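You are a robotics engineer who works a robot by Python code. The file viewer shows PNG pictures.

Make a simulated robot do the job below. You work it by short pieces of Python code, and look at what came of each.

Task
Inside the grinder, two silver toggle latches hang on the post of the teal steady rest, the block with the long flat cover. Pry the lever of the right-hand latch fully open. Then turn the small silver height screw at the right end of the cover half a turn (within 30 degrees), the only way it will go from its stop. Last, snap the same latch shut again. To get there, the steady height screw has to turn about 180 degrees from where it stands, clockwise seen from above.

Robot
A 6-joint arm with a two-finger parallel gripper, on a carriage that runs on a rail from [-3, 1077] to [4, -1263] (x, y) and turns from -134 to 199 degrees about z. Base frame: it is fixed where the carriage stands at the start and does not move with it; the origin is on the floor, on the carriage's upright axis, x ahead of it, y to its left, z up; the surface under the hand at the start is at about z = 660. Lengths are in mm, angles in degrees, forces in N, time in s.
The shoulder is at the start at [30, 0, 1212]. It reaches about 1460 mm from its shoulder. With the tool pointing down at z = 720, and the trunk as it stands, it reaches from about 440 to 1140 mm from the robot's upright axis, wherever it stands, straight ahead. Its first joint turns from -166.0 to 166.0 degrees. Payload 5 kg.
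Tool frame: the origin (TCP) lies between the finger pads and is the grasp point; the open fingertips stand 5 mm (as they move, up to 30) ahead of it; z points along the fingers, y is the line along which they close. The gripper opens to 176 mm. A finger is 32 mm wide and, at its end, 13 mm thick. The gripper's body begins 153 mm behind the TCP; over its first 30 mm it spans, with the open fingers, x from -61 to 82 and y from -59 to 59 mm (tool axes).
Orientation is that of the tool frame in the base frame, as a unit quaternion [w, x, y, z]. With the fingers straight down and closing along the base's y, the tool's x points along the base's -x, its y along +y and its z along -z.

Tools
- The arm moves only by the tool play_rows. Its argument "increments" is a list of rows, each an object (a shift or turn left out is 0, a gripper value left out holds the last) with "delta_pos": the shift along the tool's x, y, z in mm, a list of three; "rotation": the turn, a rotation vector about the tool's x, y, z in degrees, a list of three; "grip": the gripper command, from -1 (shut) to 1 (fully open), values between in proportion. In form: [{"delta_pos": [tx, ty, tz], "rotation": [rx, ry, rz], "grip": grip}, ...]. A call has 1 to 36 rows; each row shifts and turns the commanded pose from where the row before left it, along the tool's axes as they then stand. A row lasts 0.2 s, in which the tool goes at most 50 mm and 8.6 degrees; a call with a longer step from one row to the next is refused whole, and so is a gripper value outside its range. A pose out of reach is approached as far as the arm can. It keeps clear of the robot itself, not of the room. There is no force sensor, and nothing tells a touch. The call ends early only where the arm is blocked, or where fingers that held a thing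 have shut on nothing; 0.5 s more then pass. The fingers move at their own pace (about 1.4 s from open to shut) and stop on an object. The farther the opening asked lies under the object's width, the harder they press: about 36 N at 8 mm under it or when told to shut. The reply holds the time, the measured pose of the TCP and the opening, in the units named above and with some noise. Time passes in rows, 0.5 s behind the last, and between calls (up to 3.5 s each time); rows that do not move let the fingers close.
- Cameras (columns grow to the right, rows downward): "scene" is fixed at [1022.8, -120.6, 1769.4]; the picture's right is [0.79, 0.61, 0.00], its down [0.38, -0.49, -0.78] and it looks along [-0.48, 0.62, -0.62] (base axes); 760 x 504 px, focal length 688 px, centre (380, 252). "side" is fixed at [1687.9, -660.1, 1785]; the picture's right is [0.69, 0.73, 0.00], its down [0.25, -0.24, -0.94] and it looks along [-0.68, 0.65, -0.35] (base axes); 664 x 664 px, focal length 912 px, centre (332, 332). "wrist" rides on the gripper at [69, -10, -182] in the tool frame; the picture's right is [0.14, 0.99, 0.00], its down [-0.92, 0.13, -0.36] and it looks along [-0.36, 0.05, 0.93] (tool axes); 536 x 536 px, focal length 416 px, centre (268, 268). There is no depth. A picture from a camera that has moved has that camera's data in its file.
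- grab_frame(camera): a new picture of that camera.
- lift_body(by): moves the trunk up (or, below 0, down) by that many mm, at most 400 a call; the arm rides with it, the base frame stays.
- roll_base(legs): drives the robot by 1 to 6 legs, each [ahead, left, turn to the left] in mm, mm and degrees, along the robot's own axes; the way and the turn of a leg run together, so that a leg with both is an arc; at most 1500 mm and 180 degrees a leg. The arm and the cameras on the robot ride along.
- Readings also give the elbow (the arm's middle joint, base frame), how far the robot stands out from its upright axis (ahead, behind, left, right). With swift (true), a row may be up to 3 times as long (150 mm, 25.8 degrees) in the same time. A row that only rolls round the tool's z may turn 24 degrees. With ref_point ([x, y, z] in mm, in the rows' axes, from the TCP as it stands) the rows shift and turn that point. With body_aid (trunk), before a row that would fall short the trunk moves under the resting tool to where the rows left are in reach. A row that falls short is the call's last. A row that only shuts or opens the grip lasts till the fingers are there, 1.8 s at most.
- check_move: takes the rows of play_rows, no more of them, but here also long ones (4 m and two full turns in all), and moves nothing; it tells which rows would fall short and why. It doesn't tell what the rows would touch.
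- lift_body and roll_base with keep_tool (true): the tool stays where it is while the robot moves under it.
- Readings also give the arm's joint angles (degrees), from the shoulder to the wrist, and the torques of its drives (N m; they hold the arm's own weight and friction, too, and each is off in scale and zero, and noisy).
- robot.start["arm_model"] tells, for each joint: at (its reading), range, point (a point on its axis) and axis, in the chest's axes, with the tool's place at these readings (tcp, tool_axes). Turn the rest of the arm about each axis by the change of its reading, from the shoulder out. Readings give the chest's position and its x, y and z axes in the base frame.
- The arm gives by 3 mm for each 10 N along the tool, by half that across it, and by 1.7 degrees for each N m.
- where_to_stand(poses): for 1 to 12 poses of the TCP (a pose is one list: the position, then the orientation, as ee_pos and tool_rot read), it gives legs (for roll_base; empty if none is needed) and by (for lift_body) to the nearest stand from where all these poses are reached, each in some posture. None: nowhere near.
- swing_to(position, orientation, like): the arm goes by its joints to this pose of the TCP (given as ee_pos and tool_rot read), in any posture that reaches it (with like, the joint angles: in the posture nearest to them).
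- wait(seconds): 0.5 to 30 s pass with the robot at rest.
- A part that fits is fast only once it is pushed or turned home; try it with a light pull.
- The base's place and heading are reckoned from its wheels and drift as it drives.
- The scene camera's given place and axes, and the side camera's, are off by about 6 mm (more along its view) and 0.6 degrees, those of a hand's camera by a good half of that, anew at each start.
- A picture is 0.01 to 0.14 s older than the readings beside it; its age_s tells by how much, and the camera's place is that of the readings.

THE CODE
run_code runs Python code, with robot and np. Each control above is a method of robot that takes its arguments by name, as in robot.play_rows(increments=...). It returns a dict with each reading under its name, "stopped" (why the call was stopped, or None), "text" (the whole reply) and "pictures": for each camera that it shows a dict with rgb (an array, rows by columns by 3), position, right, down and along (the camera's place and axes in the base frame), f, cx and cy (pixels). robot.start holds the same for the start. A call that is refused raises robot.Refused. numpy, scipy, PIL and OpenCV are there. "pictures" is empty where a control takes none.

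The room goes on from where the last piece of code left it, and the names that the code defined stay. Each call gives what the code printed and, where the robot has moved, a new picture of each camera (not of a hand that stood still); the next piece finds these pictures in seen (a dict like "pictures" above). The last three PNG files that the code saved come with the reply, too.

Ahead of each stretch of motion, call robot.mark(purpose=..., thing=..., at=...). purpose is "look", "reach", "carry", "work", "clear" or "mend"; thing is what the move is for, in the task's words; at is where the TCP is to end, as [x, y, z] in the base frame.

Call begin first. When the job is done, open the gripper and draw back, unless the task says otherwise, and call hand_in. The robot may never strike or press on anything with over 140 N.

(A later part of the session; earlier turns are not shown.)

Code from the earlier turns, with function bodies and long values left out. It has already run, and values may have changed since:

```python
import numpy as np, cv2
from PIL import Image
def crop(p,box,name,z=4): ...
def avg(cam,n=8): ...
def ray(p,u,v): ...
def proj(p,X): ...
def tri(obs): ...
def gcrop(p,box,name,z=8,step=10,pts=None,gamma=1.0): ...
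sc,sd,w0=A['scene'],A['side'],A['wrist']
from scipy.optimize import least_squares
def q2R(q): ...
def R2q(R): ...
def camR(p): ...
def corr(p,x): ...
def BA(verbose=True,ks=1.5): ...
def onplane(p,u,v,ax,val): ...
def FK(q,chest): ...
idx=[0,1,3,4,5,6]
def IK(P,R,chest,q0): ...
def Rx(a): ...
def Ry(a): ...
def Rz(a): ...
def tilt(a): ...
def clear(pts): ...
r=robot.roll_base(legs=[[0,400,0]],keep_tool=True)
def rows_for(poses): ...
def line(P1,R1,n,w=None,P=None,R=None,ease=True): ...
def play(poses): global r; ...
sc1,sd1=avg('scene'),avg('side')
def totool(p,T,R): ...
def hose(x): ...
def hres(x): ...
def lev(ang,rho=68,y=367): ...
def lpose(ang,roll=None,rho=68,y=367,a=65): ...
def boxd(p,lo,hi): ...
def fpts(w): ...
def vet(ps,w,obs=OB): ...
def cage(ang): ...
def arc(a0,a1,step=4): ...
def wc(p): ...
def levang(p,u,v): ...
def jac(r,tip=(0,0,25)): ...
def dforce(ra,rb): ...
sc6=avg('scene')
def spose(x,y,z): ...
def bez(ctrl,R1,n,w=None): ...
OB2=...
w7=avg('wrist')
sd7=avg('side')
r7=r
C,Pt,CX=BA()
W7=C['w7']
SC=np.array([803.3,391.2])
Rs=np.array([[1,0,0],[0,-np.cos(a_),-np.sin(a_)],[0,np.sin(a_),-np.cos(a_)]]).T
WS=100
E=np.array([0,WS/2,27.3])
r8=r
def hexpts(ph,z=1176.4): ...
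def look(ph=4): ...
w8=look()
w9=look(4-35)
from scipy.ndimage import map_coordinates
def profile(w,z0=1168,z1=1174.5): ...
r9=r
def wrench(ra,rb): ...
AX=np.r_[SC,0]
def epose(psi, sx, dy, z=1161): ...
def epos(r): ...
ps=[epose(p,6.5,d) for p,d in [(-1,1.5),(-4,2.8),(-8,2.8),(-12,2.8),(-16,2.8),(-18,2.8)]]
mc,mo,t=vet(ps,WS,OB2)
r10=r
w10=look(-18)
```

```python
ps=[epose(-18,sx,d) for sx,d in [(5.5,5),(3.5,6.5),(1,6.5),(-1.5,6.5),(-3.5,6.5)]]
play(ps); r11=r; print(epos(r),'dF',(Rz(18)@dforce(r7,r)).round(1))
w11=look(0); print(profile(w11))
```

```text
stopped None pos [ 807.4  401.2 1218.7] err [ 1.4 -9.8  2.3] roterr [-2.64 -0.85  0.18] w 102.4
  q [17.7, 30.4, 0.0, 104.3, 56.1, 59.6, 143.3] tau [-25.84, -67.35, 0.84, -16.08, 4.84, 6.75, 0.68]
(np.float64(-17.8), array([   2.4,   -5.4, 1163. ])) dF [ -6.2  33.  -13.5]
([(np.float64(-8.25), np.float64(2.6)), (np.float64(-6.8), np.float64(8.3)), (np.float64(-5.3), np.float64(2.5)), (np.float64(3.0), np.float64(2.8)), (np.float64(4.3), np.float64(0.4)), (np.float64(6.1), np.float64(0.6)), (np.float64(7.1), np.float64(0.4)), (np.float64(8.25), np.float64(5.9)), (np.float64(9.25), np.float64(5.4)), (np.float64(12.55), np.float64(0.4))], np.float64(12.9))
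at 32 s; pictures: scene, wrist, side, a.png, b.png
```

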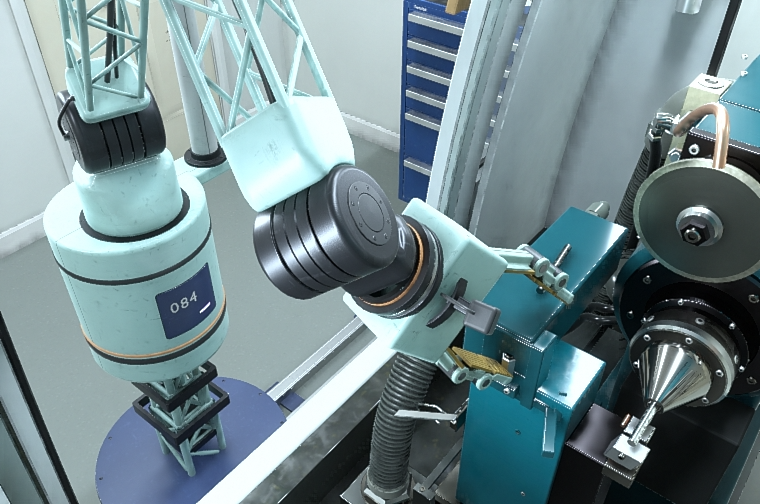

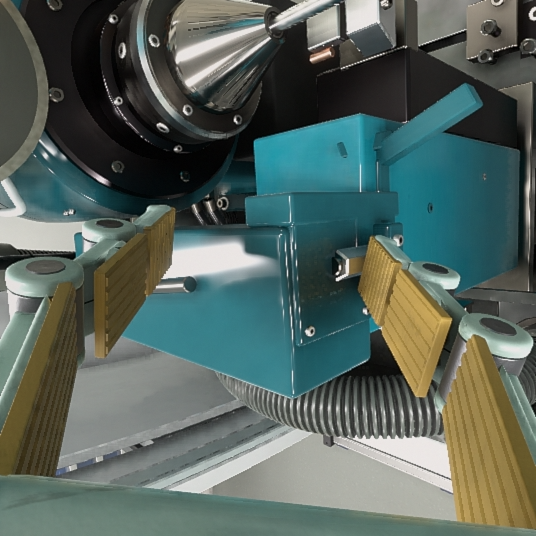

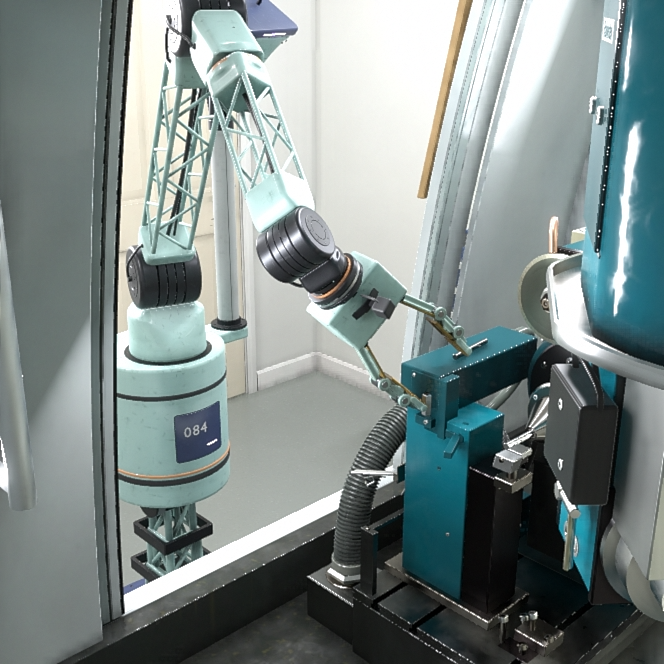

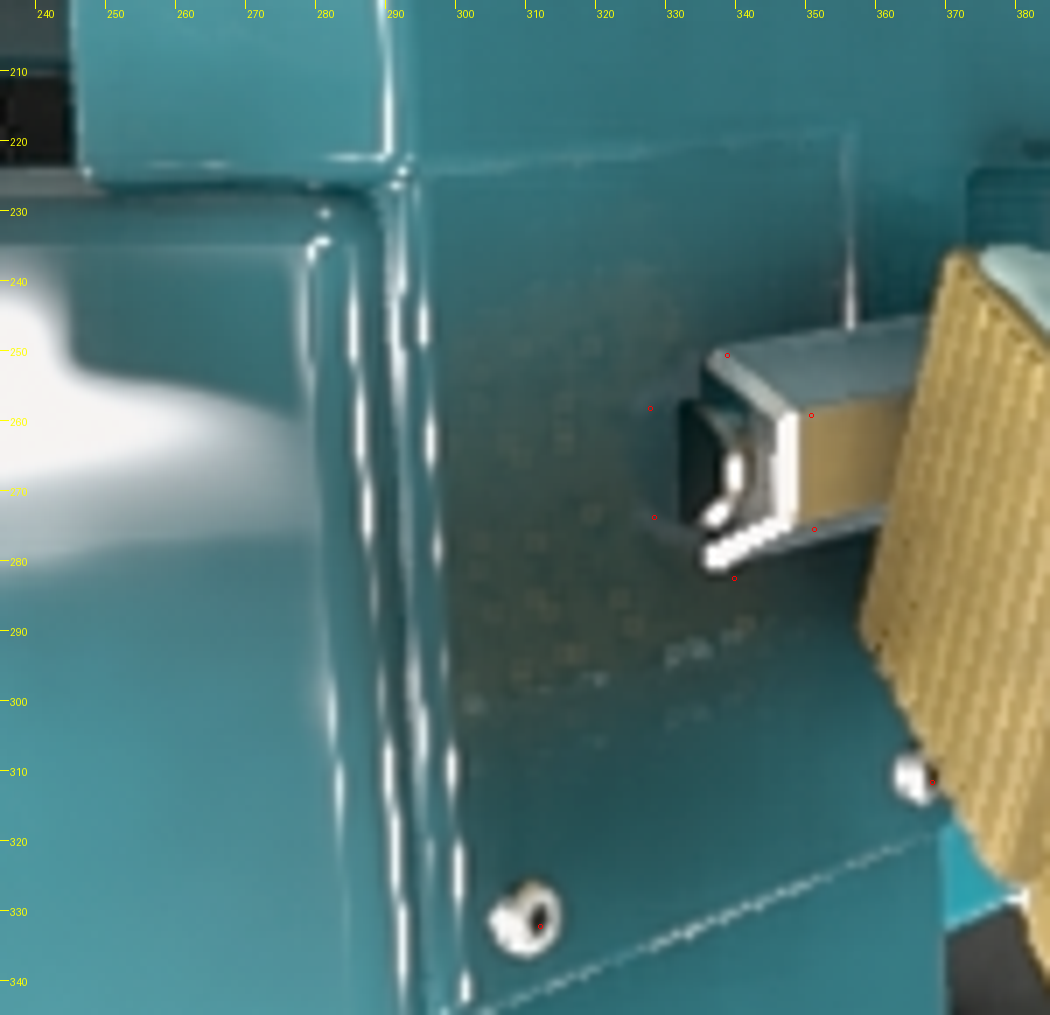

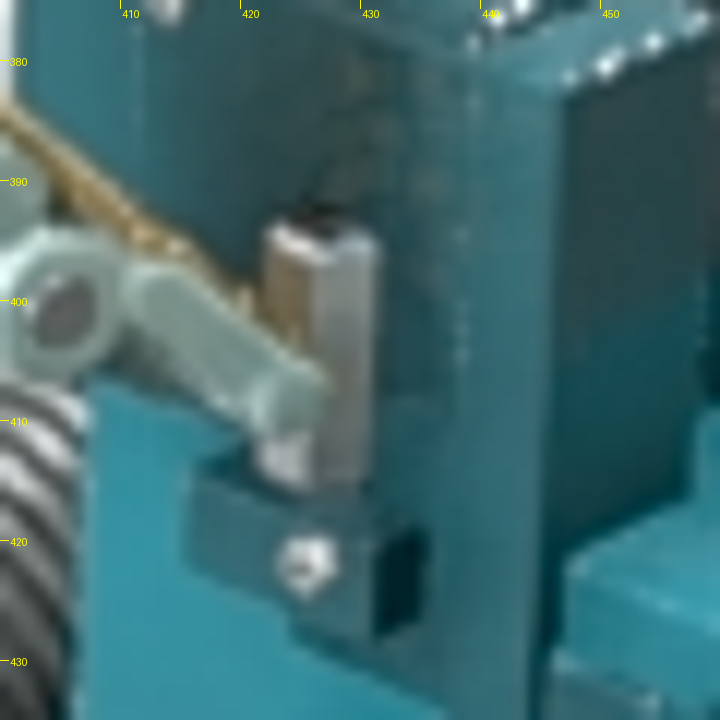

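```python
sc11,sd11=avg('scene',24),avg('side',24); w11=wc(avg('wrist',24))
def topview(w,z=1177.5,n=360,h=14):
    xs=np.linspace(-h,h,n); X,Y=np.meshgrid(xs,-xs)
    uv=proj(w,np.stack([X+SC[0],Y+SC[1],0*X+z],-1))-.5
    return np.stack([map_coordinates(w['rgb'][...,k].astype(float),[uv[...,1],uv[...,0]],order=3) for k in range(3)],-1).clip(0,255).astype(np.uint8)
ims=[topview(w) for w in (C['w1'],W7,w8,w9,w10,w11)]
Image.fromarray(np.vstack([np.hstack(ims[:3]),np.hstack(ims[3:])])).save('a.png')
def up(p,box,z): 
    im=Image.fromarray(p['rgb']).crop(box); return np.array(im.resize((im.width*z,im.height*z),Image.NEAREST))
Image.fromarray(np.hstack([up(p,(416,387,438,422),16) for p in (sd,sd7,sd11)])).save('b.png')
Image.fromarray(np.hstack([up(p,(496,348,520,386),15) for p in (sc,sc6,sc11)])).save('c.png')
np.set_printoptions(linewidth=200)
for p in (sd,sd1,sd7,sd11): print(p['rgb'][398:402,420:434,2].mean(0).round())
for p in (sc,sc6,sc11): print(p['rgb'][363:368,500:517,0].mean(0).round())
```

```text
[ 97. 108. 185. 189. 187. 186. 148. 118. 120. 123. 129.  98.  80.  86.]
[ 93. 105. 180. 184. 182. 182. 146. 119. 119. 122. 128.  98.  79.  85.]
[ 87. 100. 175. 180. 177. 176. 134. 109. 110. 112. 117.  80.  49.  52.]
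[ 91.  47.  53.  59.  57.  64.  99. 102. 104. 106. 111.  71.  54.  56.]
[ 49. 105.  98. 101. 103. 102. 103. 102.  94.  70.  65.  64.  65.  65.  57.  35.  32.]
[ 34.  76. 111. 111. 110. 109. 111. 114. 103.  56.  49.  49.  50.  50.  45.  25.  23.]
[ 94.  92. 103.  98.  95.  95.  93.  90.  78.  67.  63.  62.  61.  63.  50.  18.  21.]
at 32 s; pictures: a.png, b.png, c.png
```

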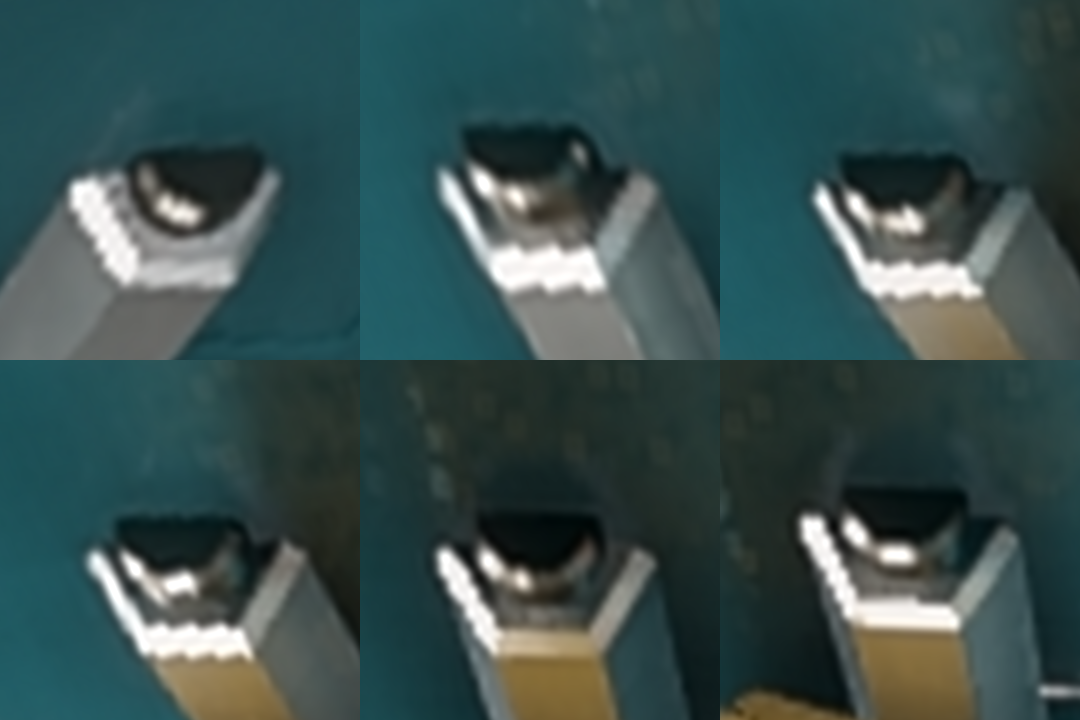

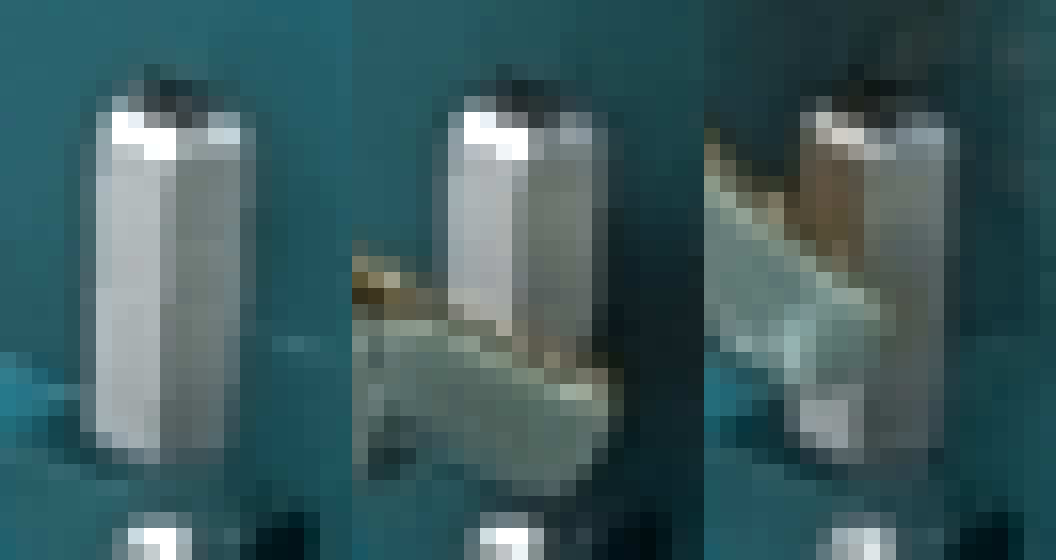

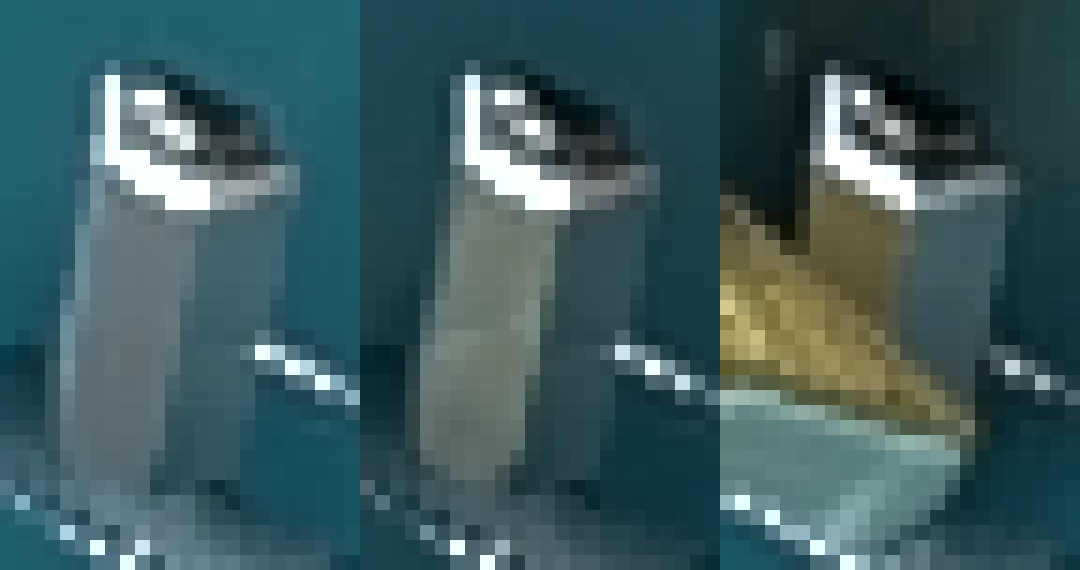

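```python
ps=[epose(-18,sx,6.5) for sx in (-5.25,-7)]
play(ps); r12=r; print(epos(r),'dF',(Rz(18)@dforce(r7,r)).round(1))
w12=look(-30); print(profile(w12)); sc12,sd12=avg('scene'),avg('side')
Image.fromarray(np.hstack([topview(w) for w in (w10,w11,w12)])).save('c.png')
```

```text
stopped None pos [ 803.8  401.  1218.7] err [  1.1 -11.1   2.3] roterr [-2.48 -0.83  0.07] w 102.4
  q [17.8, 30.2, 0.0, 104.7, 56.3, 59.5, 143.1] tau [-26.51, -67.94, 1.43, -16.04, 4.74, 6.75, 0.91]
(np.float64(-17.9), array([-1.000e+00, -6.600e+00,  1.163e+03])) dF [ -6.2  33.3 -13.9]
([(np.float64(-8.5), np.float64(8.7)), (np.float64(-6.55), np.float64(3.4)), (np.float64(1.8), np.float64(3.5)), (np.float64(6.15), np.float64(0.5)), (np.float64(7.75), np.float64(5.1)), (np.float64(8.85), np.float64(0.9)), (np.float64(10.55), np.float64(0.4))], np.float64(11.3))
at 32 s; pictures: scene, wrist, side, a.png, b.png, c.png
```

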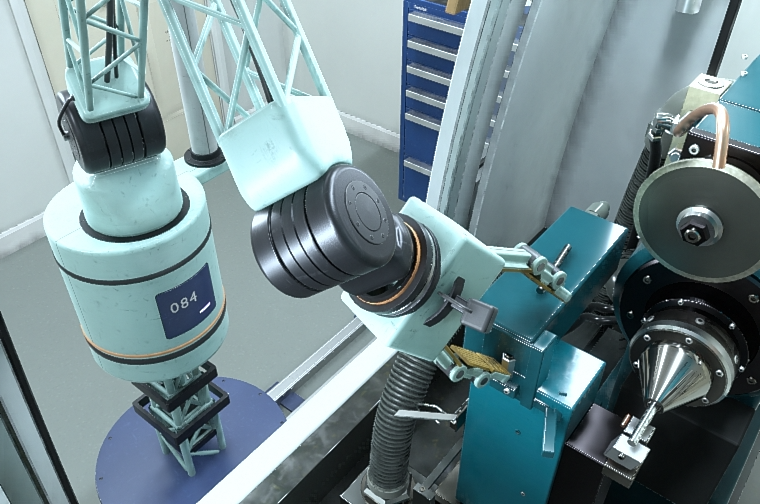

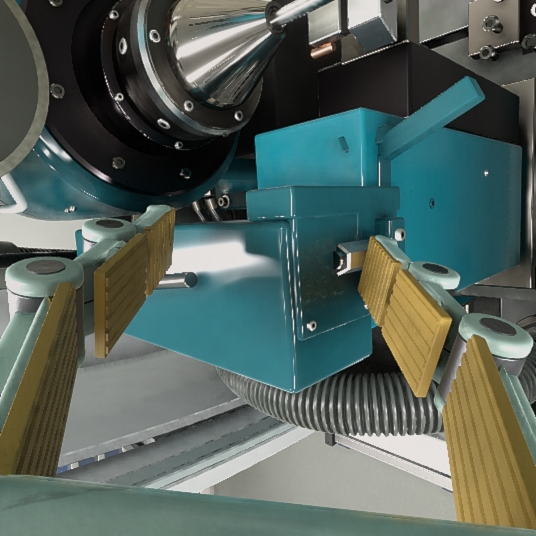

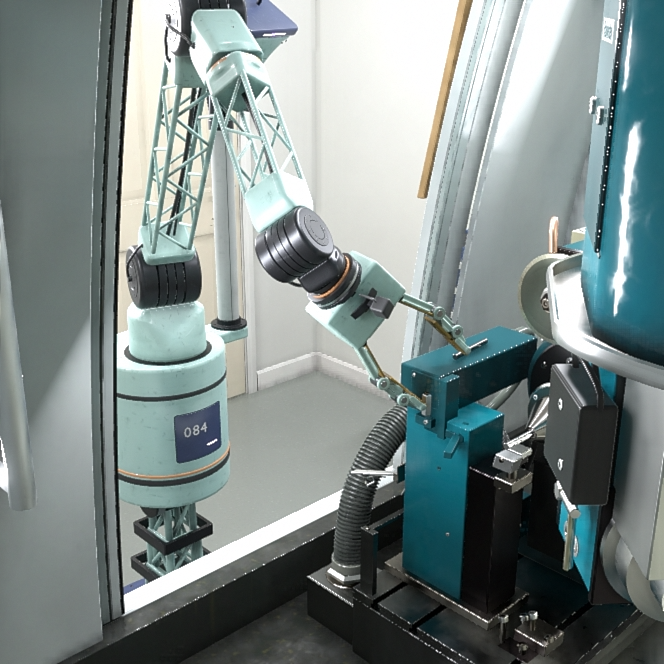

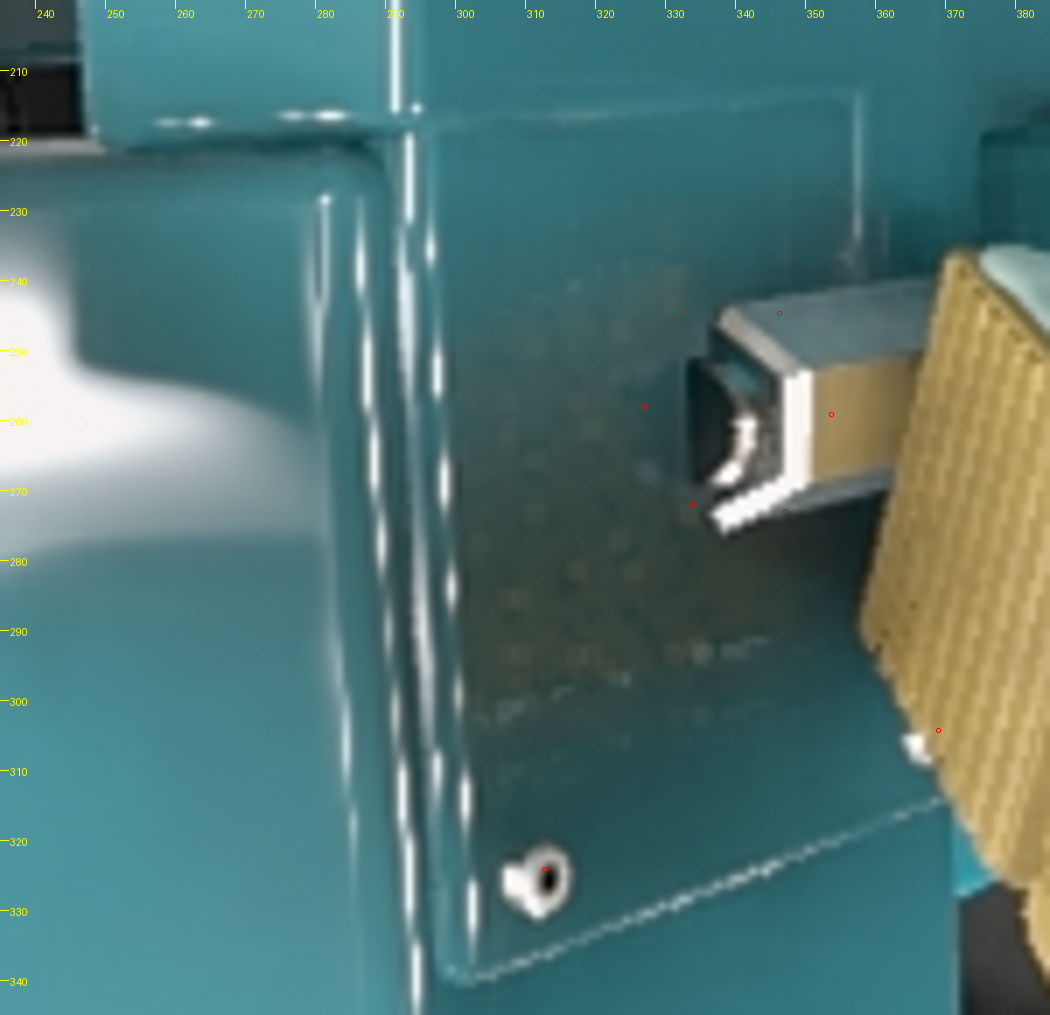

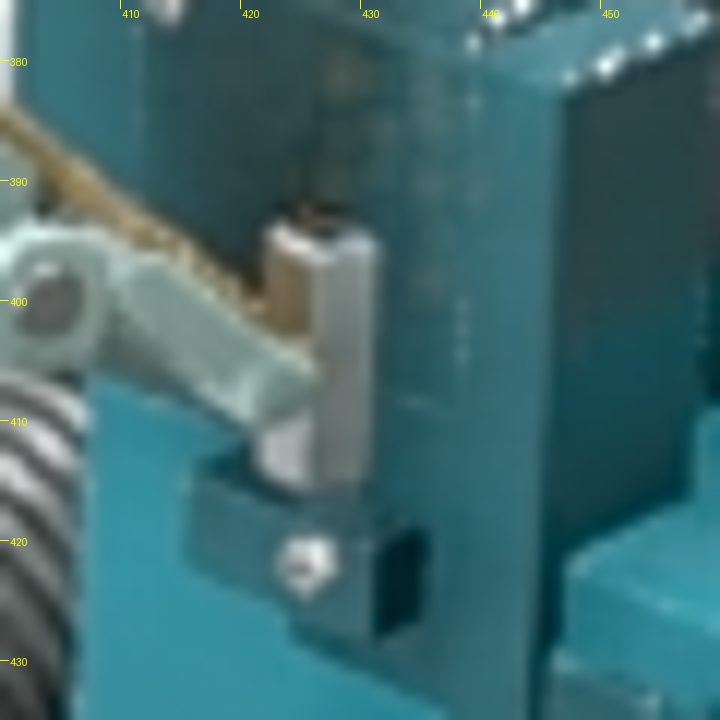

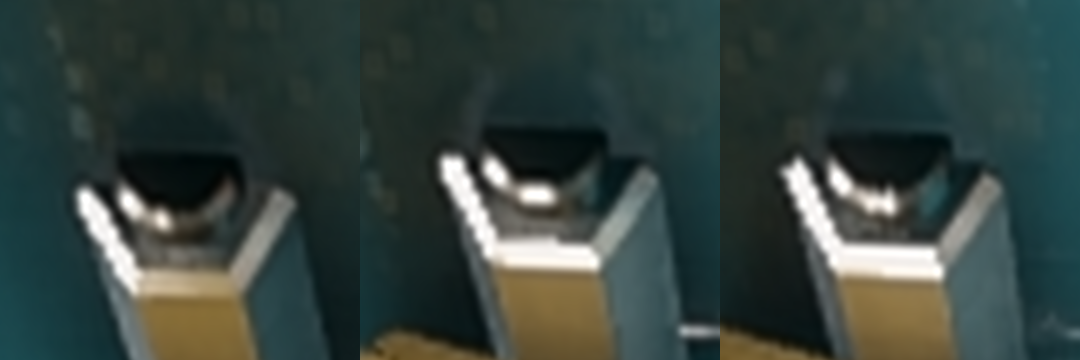

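```python
FS=[([-29.3,19.6,0,69.7,0,90.7,29.3],[-2.05,-62.26,2.07,-32.61,0.67,0.53,0.1]),
([3.8,10.9,0,82.3,0,86.8,-3.8],[-2.56,-48.82,1.36,-31.88,0.6,0.15,0.13]),
([24.5,29.6,0,102.5,36.5,70.4,45.8],[-3.9,-67.97,0.92,-24.8,2.15,1.41,0.11]),
([29.3,58.5,0,95.6,49.2,82.2,34.2],[-4.52,-87.28,1.66,-16.26,1.76,2.49,0.19]),
([25.0,55.3,0,99.7,49.7,73.4,33.9],[-1.65,-86.65,1.26,-15.94,1.51,2.1,0.35]),
([24.1,61.4,0,90.5,42.1,90.7,67.5],[-2.83,-92.18,0.61,-15.67,1.58,2.52,0.24]),
([24.1,63.5,0,88.1,41.9,96.6,78.2],[-3.44,-91.36,1.85,-16.24,1.58,2.63,-0.04]),
([24.1,64.4,0,87.2,42.2,99.3,83.5],[-2.13,-90.53,0.88,-15.04,1.87,2.91,0.05]),
([24.1,65.3,0,86.5,42.6,101.8,88.9],[-2.51,-92.96,0.37,-15.83,1.51,2.99,0.06]),
([26.7,69.2,0,80.3,41.6,110.1,102.1],[-0.88,-94.02,1.81,-16.5,1.48,2.77,0.08]),
([20.8,40.5,0,89.8,50.7,81.6,136.1],[-2.62,-82.8,1.49,-24.97,2.53,1.87,0.12])]
def gfeat(q):
    def zs(q):
        p,R,pts=FK(q,np.zeros(3)); return np.array([p[2]-pts[5][2],pts[5][2],pts[3][2]])
    z0=zs(q);o=[]
    for i in idx:
        q1=np.array(q,float);q1[i]+=.01;o.append((zs(q1)-z0)/np.radians(.01)/1000)
    return np.array(o)
A_=[];b_=[];sg=np.array([1,1.5,.7,.15,.15,.1])
for q,t in FS:
    A_.append(np.c_[gfeat(q),np.eye(6)]/sg[:,None]);b_.append(np.array(t)[idx]/sg)
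gp=np.linalg.lstsq(np.vstack(A_),np.concatenate(b_),rcond=None)[0];print(gp.round(2))
def text_(r): return np.array(r['joint torques'])[idx]-np.c_[gfeat(r['joint angles']),np.eye(6)]@gp
print(np.std([text_({'joint angles':q,'joint torques':t}) for q,t in FS],0).round(2))
def force(r,tip):
    J=jac(r,tip);t=text_(r);w=1/(sg*1.3+.05*abs(t));f=np.linalg.lstsq(J*w[:,None],t*w,rcond=None)[0];return f,t-J@f
for rr in (r8,r9,r10,r11,r12):
    psi,e=epos(rr); f,res=force(rr,E+[-e[0],0,0]); print(psi,e.round(1),(Rz(-psi)@f).round(1),res.round(2))
Image.fromarray(np.hstack([up(sc,(310,30,365,100),9),up(w0,(45,195,100,265),9)])).save('a.png')
gcrop(w12,(345,222,425,292),'b.png',13)
gcrop(sd7,(405,400,440,425),'c.png',26)
```

```text
[ 8.24 67.04 66.86 -2.64  4.55 -0.34  0.76  0.23  0.13]
[0.98 1.05 0.57 0.15 0.16 0.1 ]
0.2 [  11.7   -6.8 1160.5] [3.2 8.6 0.1] [-1.4  -0.44 -0.43 -0.14  0.   -0.02]
0.4 [   8.5   -6.4 1161.9] [-3.9 11.5 -3.4] [-1.4  -2.26  0.52 -0.01 -0.22  0.2 ]
-17.5 [  10.5   -6.3 1160.1] [-4.3 18.3 -3.6] [-1.69 -3.37  1.53 -0.03 -0.15 -0.15]
-17.8 [   2.4   -5.4 1163. ] [-8.5 24.9 -6.4] [-2.85 -3.22  1.52  0.03 -0.51  0.09]
-17.9 [-1.000e+00 -6.600e+00  1.163e+03] [-9.  24.3 -5.5] [-3.83 -3.47  1.49  0.09 -0.76  0.33]
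at 32 s; pictures: a.png, b.png, c.png
```

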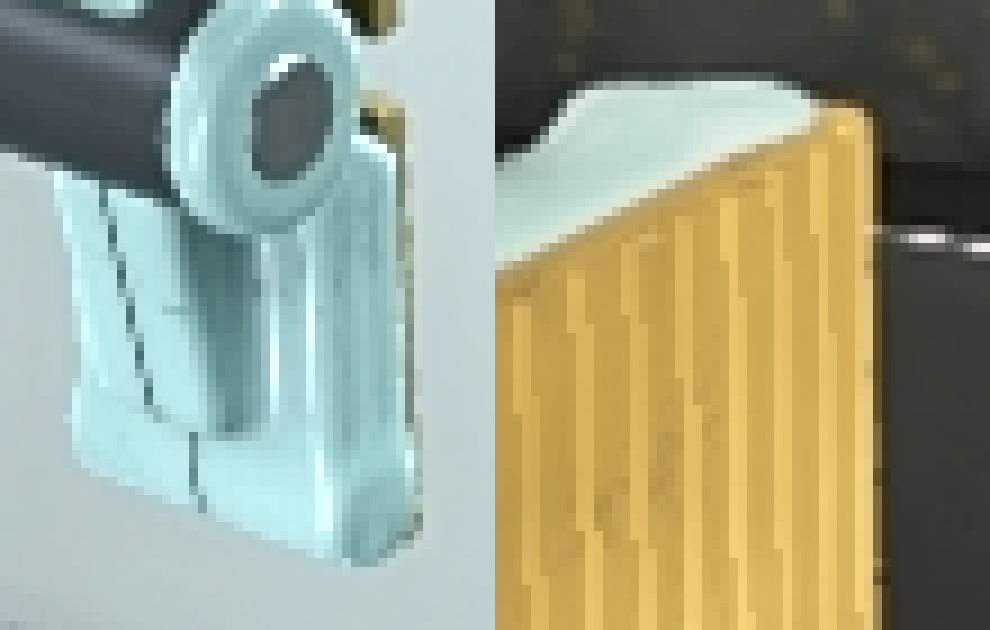

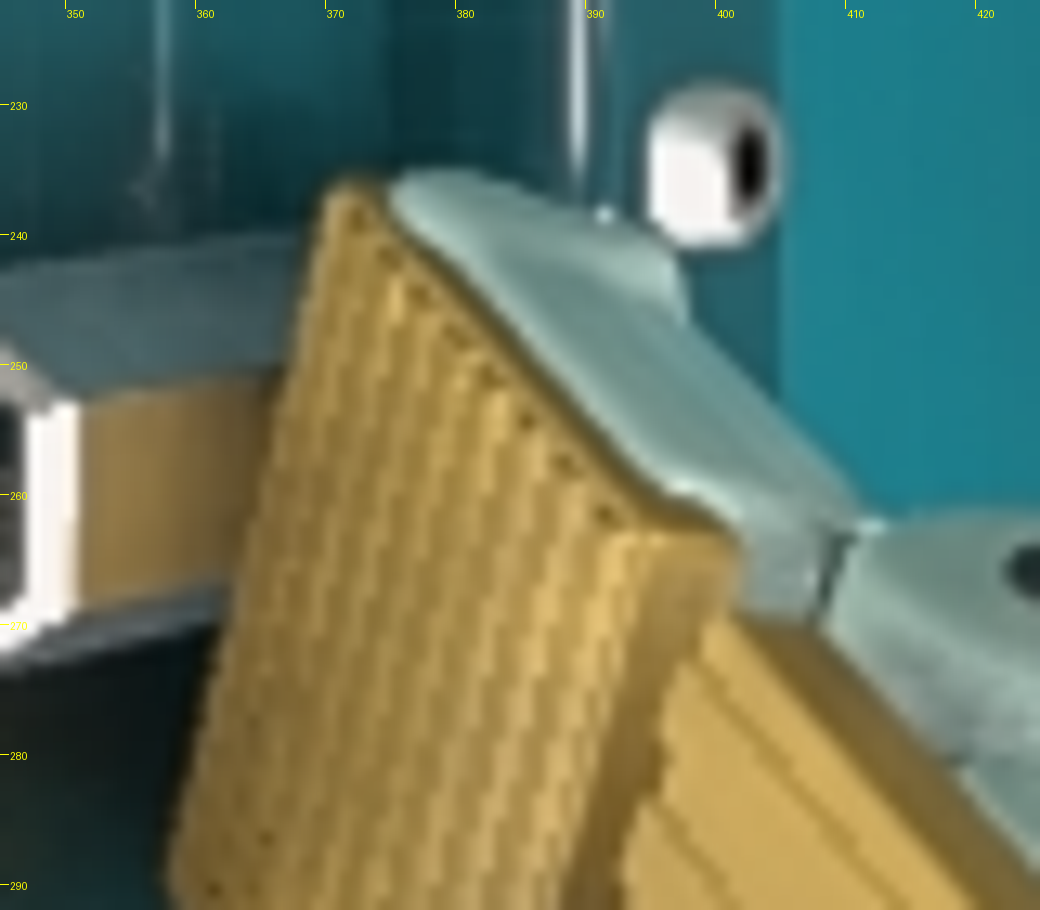

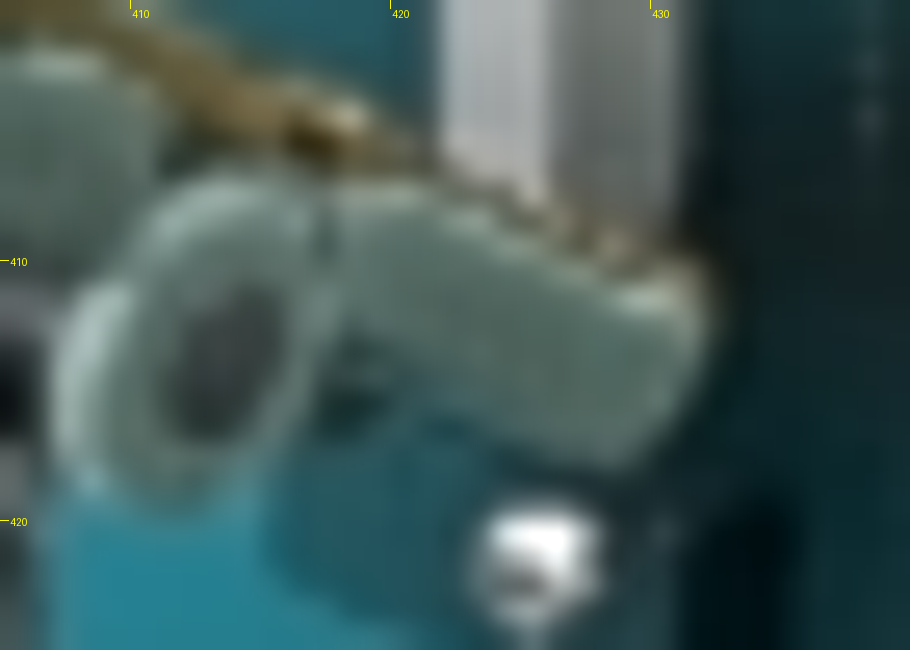

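```python
for p in (sd,sd11,sd12): print(p['rgb'][397:401,420:434,2].mean(0).round(), p['rgb'][412:415,420:434,2].mean(0).round())
ps=[epose(-18,sx,d,1160) for sx,d in [(-8.5,10),(-10,13.5),(-11.5,16.5),(-13,16.5),(-14.5,16.5),(-16,16.5)]]
play(ps); r13=r
def rep():
    psi,e=epos(r); f,res=force(r,E+[-e[0],0,0]); print('psi',psi,'E',[float(x) for x in e],'F',(Rz(-psi)@f).round(1),res.round(2))
rep()
w13=look(-30); print(profile(w13)); sc13,sd13=avg('scene'),avg('side')
Image.fromarray(np.hstack([topview(w) for w in (w11,w12,w13)])).save('c.png')
```

```text
[ 98. 108. 182. 188. 186. 187. 156. 120. 120. 123. 128. 101.  82.  88.] [ 76. 105. 166. 171. 171. 160.  98.  95. 102. 106.  86.  78.  83.  85.]
[ 72.  42.  59.  62.  58.  68. 102. 106. 108. 110. 114.  72.  53.  56.] [ 55.  86. 141. 150. 152. 113.  74.  78.  81.  85.  74.  62.  65.  69.]
[ 45.  43.  58.  60.  57.  69. 107. 106. 108. 110. 116.  78.  61.  63.] [ 53.  88. 148. 157. 157. 117.  82.  88.  91.  95.  82.  65.  69.  74.]
stopped None pos [ 799.6  405.3 1218.4] err [  2.3 -19.1   3. ] roterr [-4.16 -1.26 -0.37] w 104.7
  q [17.0, 29.0, 0.0, 106.0, 55.9, 57.4, 143.3] tau [-42.9, -68.51, 0.58, -11.37, 7.03, 10.89, 1.02]
psi -18.3 E [-5.5, -6.0, 1162.3] F [-16.   39.3  -3.5] [-7.57 -4.34  3.2   0.2  -1.69  0.23]
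([(np.float64(-8.25), np.float64(2.5)), (np.float64(-6.8), np.float64(0.7)), (np.float64(-5.75), np.float64(7.9)), (np.float64(-3.75), np.float64(3.2)), (np.float64(-0.7), np.float64(0.5)), (np.float64(1.2), np.float64(0.4)), (np.float64(4.6), np.float64(6.5)), (np.float64(8.3), np.float64(5.7)), (np.float64(10.55), np.float64(4.3))], np.float64(9.9))
at 34 s; pictures: scene, wrist, side, a.png, b.png, c.png
```

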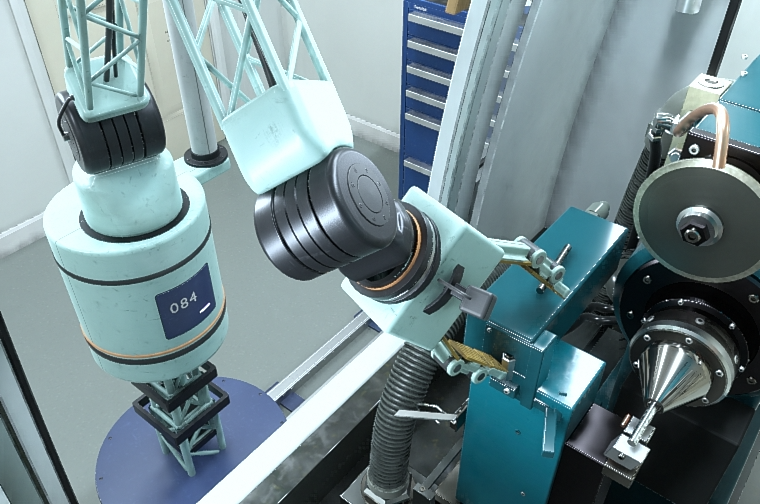

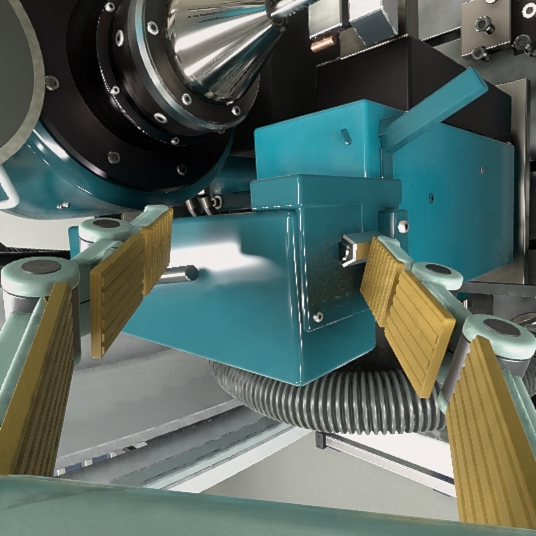

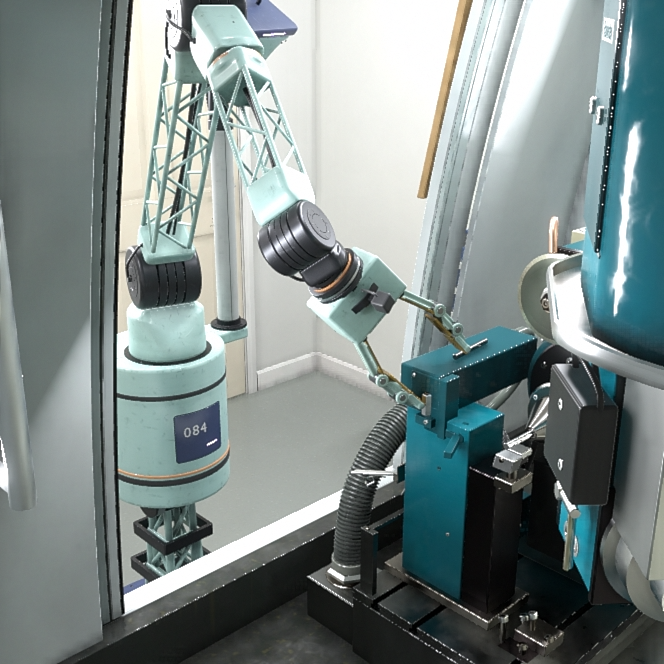

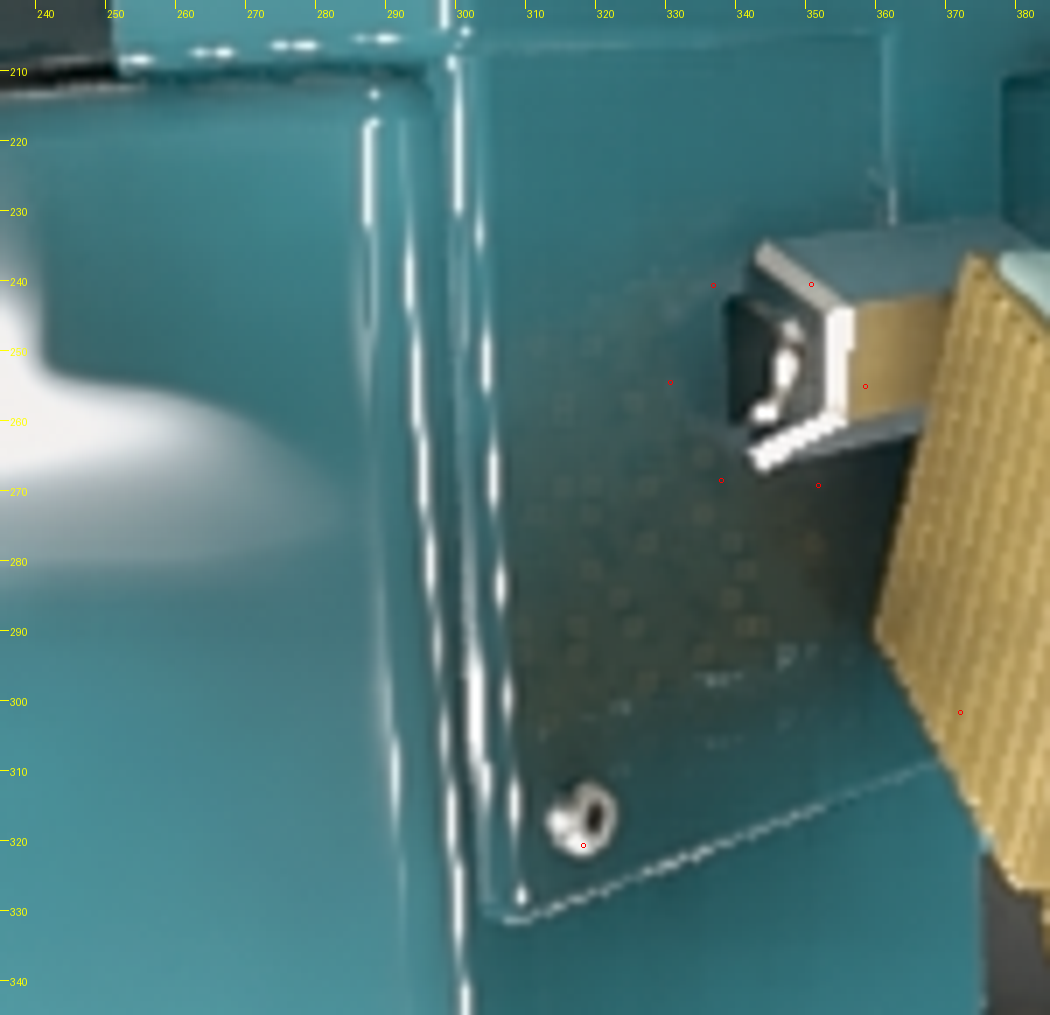

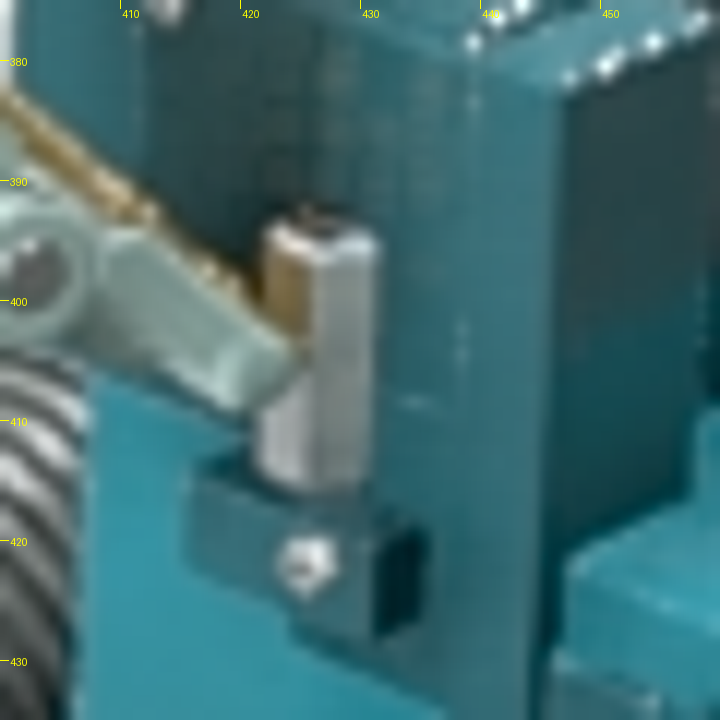

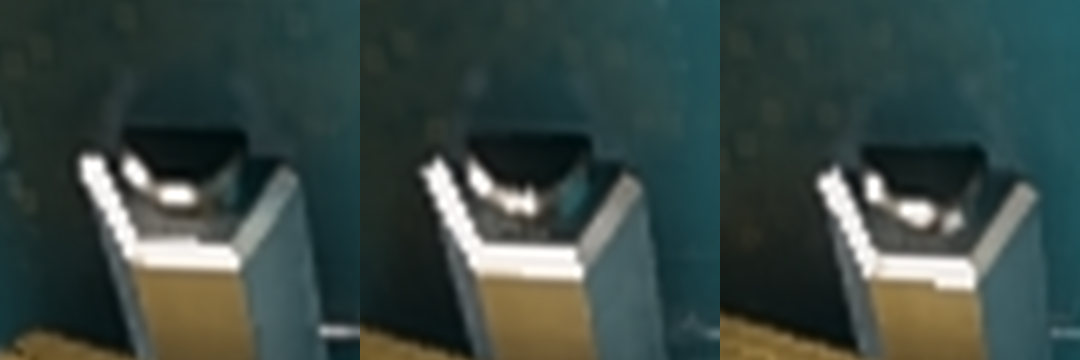

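```python
def gray(w): 
    g=cv2.cvtColor(w['rgb'],cv2.COLOR_RGB2GRAY).astype(np.float32); g=np.log(cv2.GaussianBlur(g,(0,0),1.0)+15)
    g=g-cv2.GaussianBlur(g,(0,0),8); return (128+g*130).clip(0,255).astype(np.uint8)
MASK=np.full((536,536),255,np.uint8)
cv2.fillPoly(MASK,[np.array([(0,240),(80,205),(190,190),(190,290),(110,375),(80,470),(420,470),(400,400),(345,300),(355,220),(470,240),(536,310),(536,536),(0,536)])],0)
MASK[:12]=0;MASK[:,:12]=0;MASK[:,-12:]=0
def Hom(wa,wb,dist=260):
    uv=np.array([(100,100),(430,100),(430,400),(100,400)],float)
    X=[wa['position']+dist*(wa['along']+wa['right']*(u-268)/wa['f']+wa['down']*(v-268)/wa['f']) for u,v in uv]
    return cv2.getPerspectiveTransform((uv-.5).astype(np.float32),(proj(wb,np.array(X))-.5).astype(np.float32))
def track(wa,wb,p):
    Hm=Hom(wa,wb); ga=gray(wa); gb=cv2.warpPerspective(gray(wb),Hm,(536,536),flags=cv2.WARP_INVERSE_MAP|cv2.INTER_CUBIC)
    q,st,_=cv2.calcOpticalFlowPyrLK(ga,gb,p,None,winSize=(15,15),maxLevel=2); pb,st2,_=cv2.calcOpticalFlowPyrLK(gb,ga,q,None,winSize=(15,15),maxLevel=2)
    ncc=np.array([np.corrcoef(cv2.getRectSubPix(ga,(15,15),tuple(map(float,a))).ravel(),cv2.getRectSubPix(gb,(15,15),tuple(map(float,np.clip(b,0,535)))).ravel()+1e-6*np.arange(225))[0,1] for a,b in zip(p[:,0],q[:,0])])
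    q=cv2.perspectiveTransform(q,Hm)[:,0]; qi=q.round().clip(0,535).astype(int)
    ok=(st[:,0]>0)&(np.linalg.norm(pb-p,axis=2)[:,0]<.3)&(ncc>.88)&(MASK[qi[:,1],qi[:,0]]>0)
    return q+.5,ok
WW=[wc(w7),w8,w9,w10,w11,w12,w13];RR=[r7,r8,r9,r10,r11,r12,r13]
m=MASK.copy(); m[250:305,320:370]=0
p0=cv2.goodFeaturesToTrack(gray(w10),220,.02,9,mask=m,blockSize=7)
TR=[track(w10,w,p0) for w in WW]; OKm=np.array([t[1] for t in TR]); UV=np.array([t[0] for t in TR])
keep=(OKm[:3].sum(0)>=1)&(OKm[3:].sum(0)>=2); OKm=OKm[:,keep];UV=UV[:,keep]; print(OKm.sum(1))
X0=np.array([tri([(WW[i],*UV[i,j]) for i in range(7) if OKm[i,j]])[0] for j in range(OKm.shape[1])])
dep=(X0-w10['position'])@w10['along']; k2=(dep>120)&(dep<3000); X0=X0[k2];OKm=OKm[:,k2];UV=UV[:,k2]
# positions are priors from the readings; loaded frames get wider ones
psig=np.array([[.03]*3+[.1]*3]+[[.15]*3+[.6]*3]*2+[[.2]*3+[.8]*3]+[[.3]*3+[1.2]*3]*2+[[.5]*3+[2]*3])
def res2(x):
    d=x[:42].reshape(7,6);X=x[42:].reshape(-1,3)
    return np.concatenate([(d/psig).ravel()]+[((proj(corr(WW[i],d[i]),X)-UV[i])[OKm[i]]/.25).ravel() for i in range(7)])
so=least_squares(res2,np.r_[np.zeros(42),X0.ravel()],loss='soft_l1',x_scale='jac',max_nfev=40)
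so=least_squares(res2,so.x,loss='cauchy',x_scale='jac',max_nfev=30)
print(np.median(abs(so.fun))*.25); dd=so.x[:42].reshape(7,6); print(dd.round(2))
WB=[corr(WW[i],dd[i]) for i in range(7)]
Wt=[totool(w,np.array(rr['ee_pos']),q2R(rr['tool_rot'])) for w,rr in zip(WW,RR)]
cp=np.mean([w['position'] for w in Wt],0); cR=camR({k:np.mean([w[k] for w in Wt],0) for k in('right','down','along')}); print(cp,np.std([w['position'] for w in Wt],0))
def toolpose(w): R=camR(w)@cR.T; return w['position']-R@cp,R
for w,rr in zip(WB,RR):
    T,R=toolpose(w); psi,e=epos({'ee_pos':T,'tool_rot':R2q(R),'grip_width':rr['grip_width']})
    print(psi,[float(x) for x in e],'corner',(T+R@[-16,rr['grip_width']/2,27.3]).round(1))
Image.fromarray(np.vstack([np.hstack([topview(w) for w in WB[1:4]]),np.hstack([topview(w) for w in WB[4:]])])).save('a.png')
```

```text
[2 4 3 8 7 8 8]
0.05998028615759665
[[ 0.    0.    0.01  0.01  0.01 -0.01]
 [-0.14 -0.33 -0.05 -0.09  0.35 -2.28]
 [-0.   -0.01  0.   -0.31 -0.12  0.46]
 [ 0.18 -0.04 -0.3  -0.76 -0.17  0.51]
 [-0.02  0.14 -0.3   0.47 -0.5   0.4 ]
 [ 0.06  0.07 -0.31  0.05 -1.53 -0.58]
 [-0.14 -0.04 -0.5   0.65  0.27 -0.03]]
[  71.36218782  -10.31045721 -185.51979186] [0.48140315 0.50975972 0.68609051]
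0.3 [13.1, -20.4, 1163.3] corner [ 800.5  370.8 1163.3]
0.2 [11.6, -7.7, 1162.6] corner [ 798.9  383.5 1162.6]
0.4 [8.5, -6.8, 1161.3] corner [ 795.9  384.4 1161. ]
-17.5 [10.7, -5.3, 1161.5] corner [ 796.6  387.8 1161.2]
-17.6 [3.3, -5.7, 1162.3] corner [ 789.5  389.6 1161.7]
-17.6 [0.2, -5.8, 1162.7] corner [ 786.5  390.4 1162.2]
-17.8 [-4.9, -5.4, 1161.7] corner [ 781.8  392.4 1160.9]
at 34 s; pictures: a.png
```

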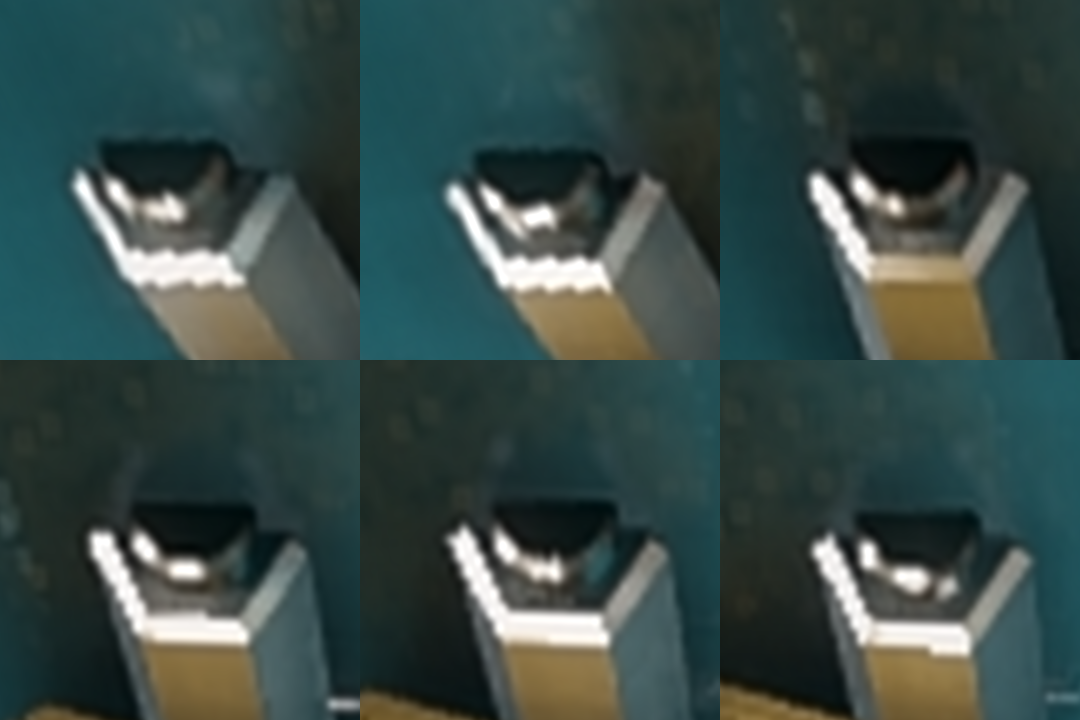

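```python
print(np.array([t[1] for t in TR]).sum(1),len(p0))
gcrop(w9,(100,0,536,400),'a.png',3,step=20,gamma=.6)
gcrop(w10,(100,0,536,420),'b.png',3,step=20,gamma=.6)
gcrop(w13,(325,222,405,332),'c.png',10,gamma=.55)
```

```text
[  2   4   4 188 110  95  65] 188
at 34 s; pictures: a.png, b.png, c.png
```

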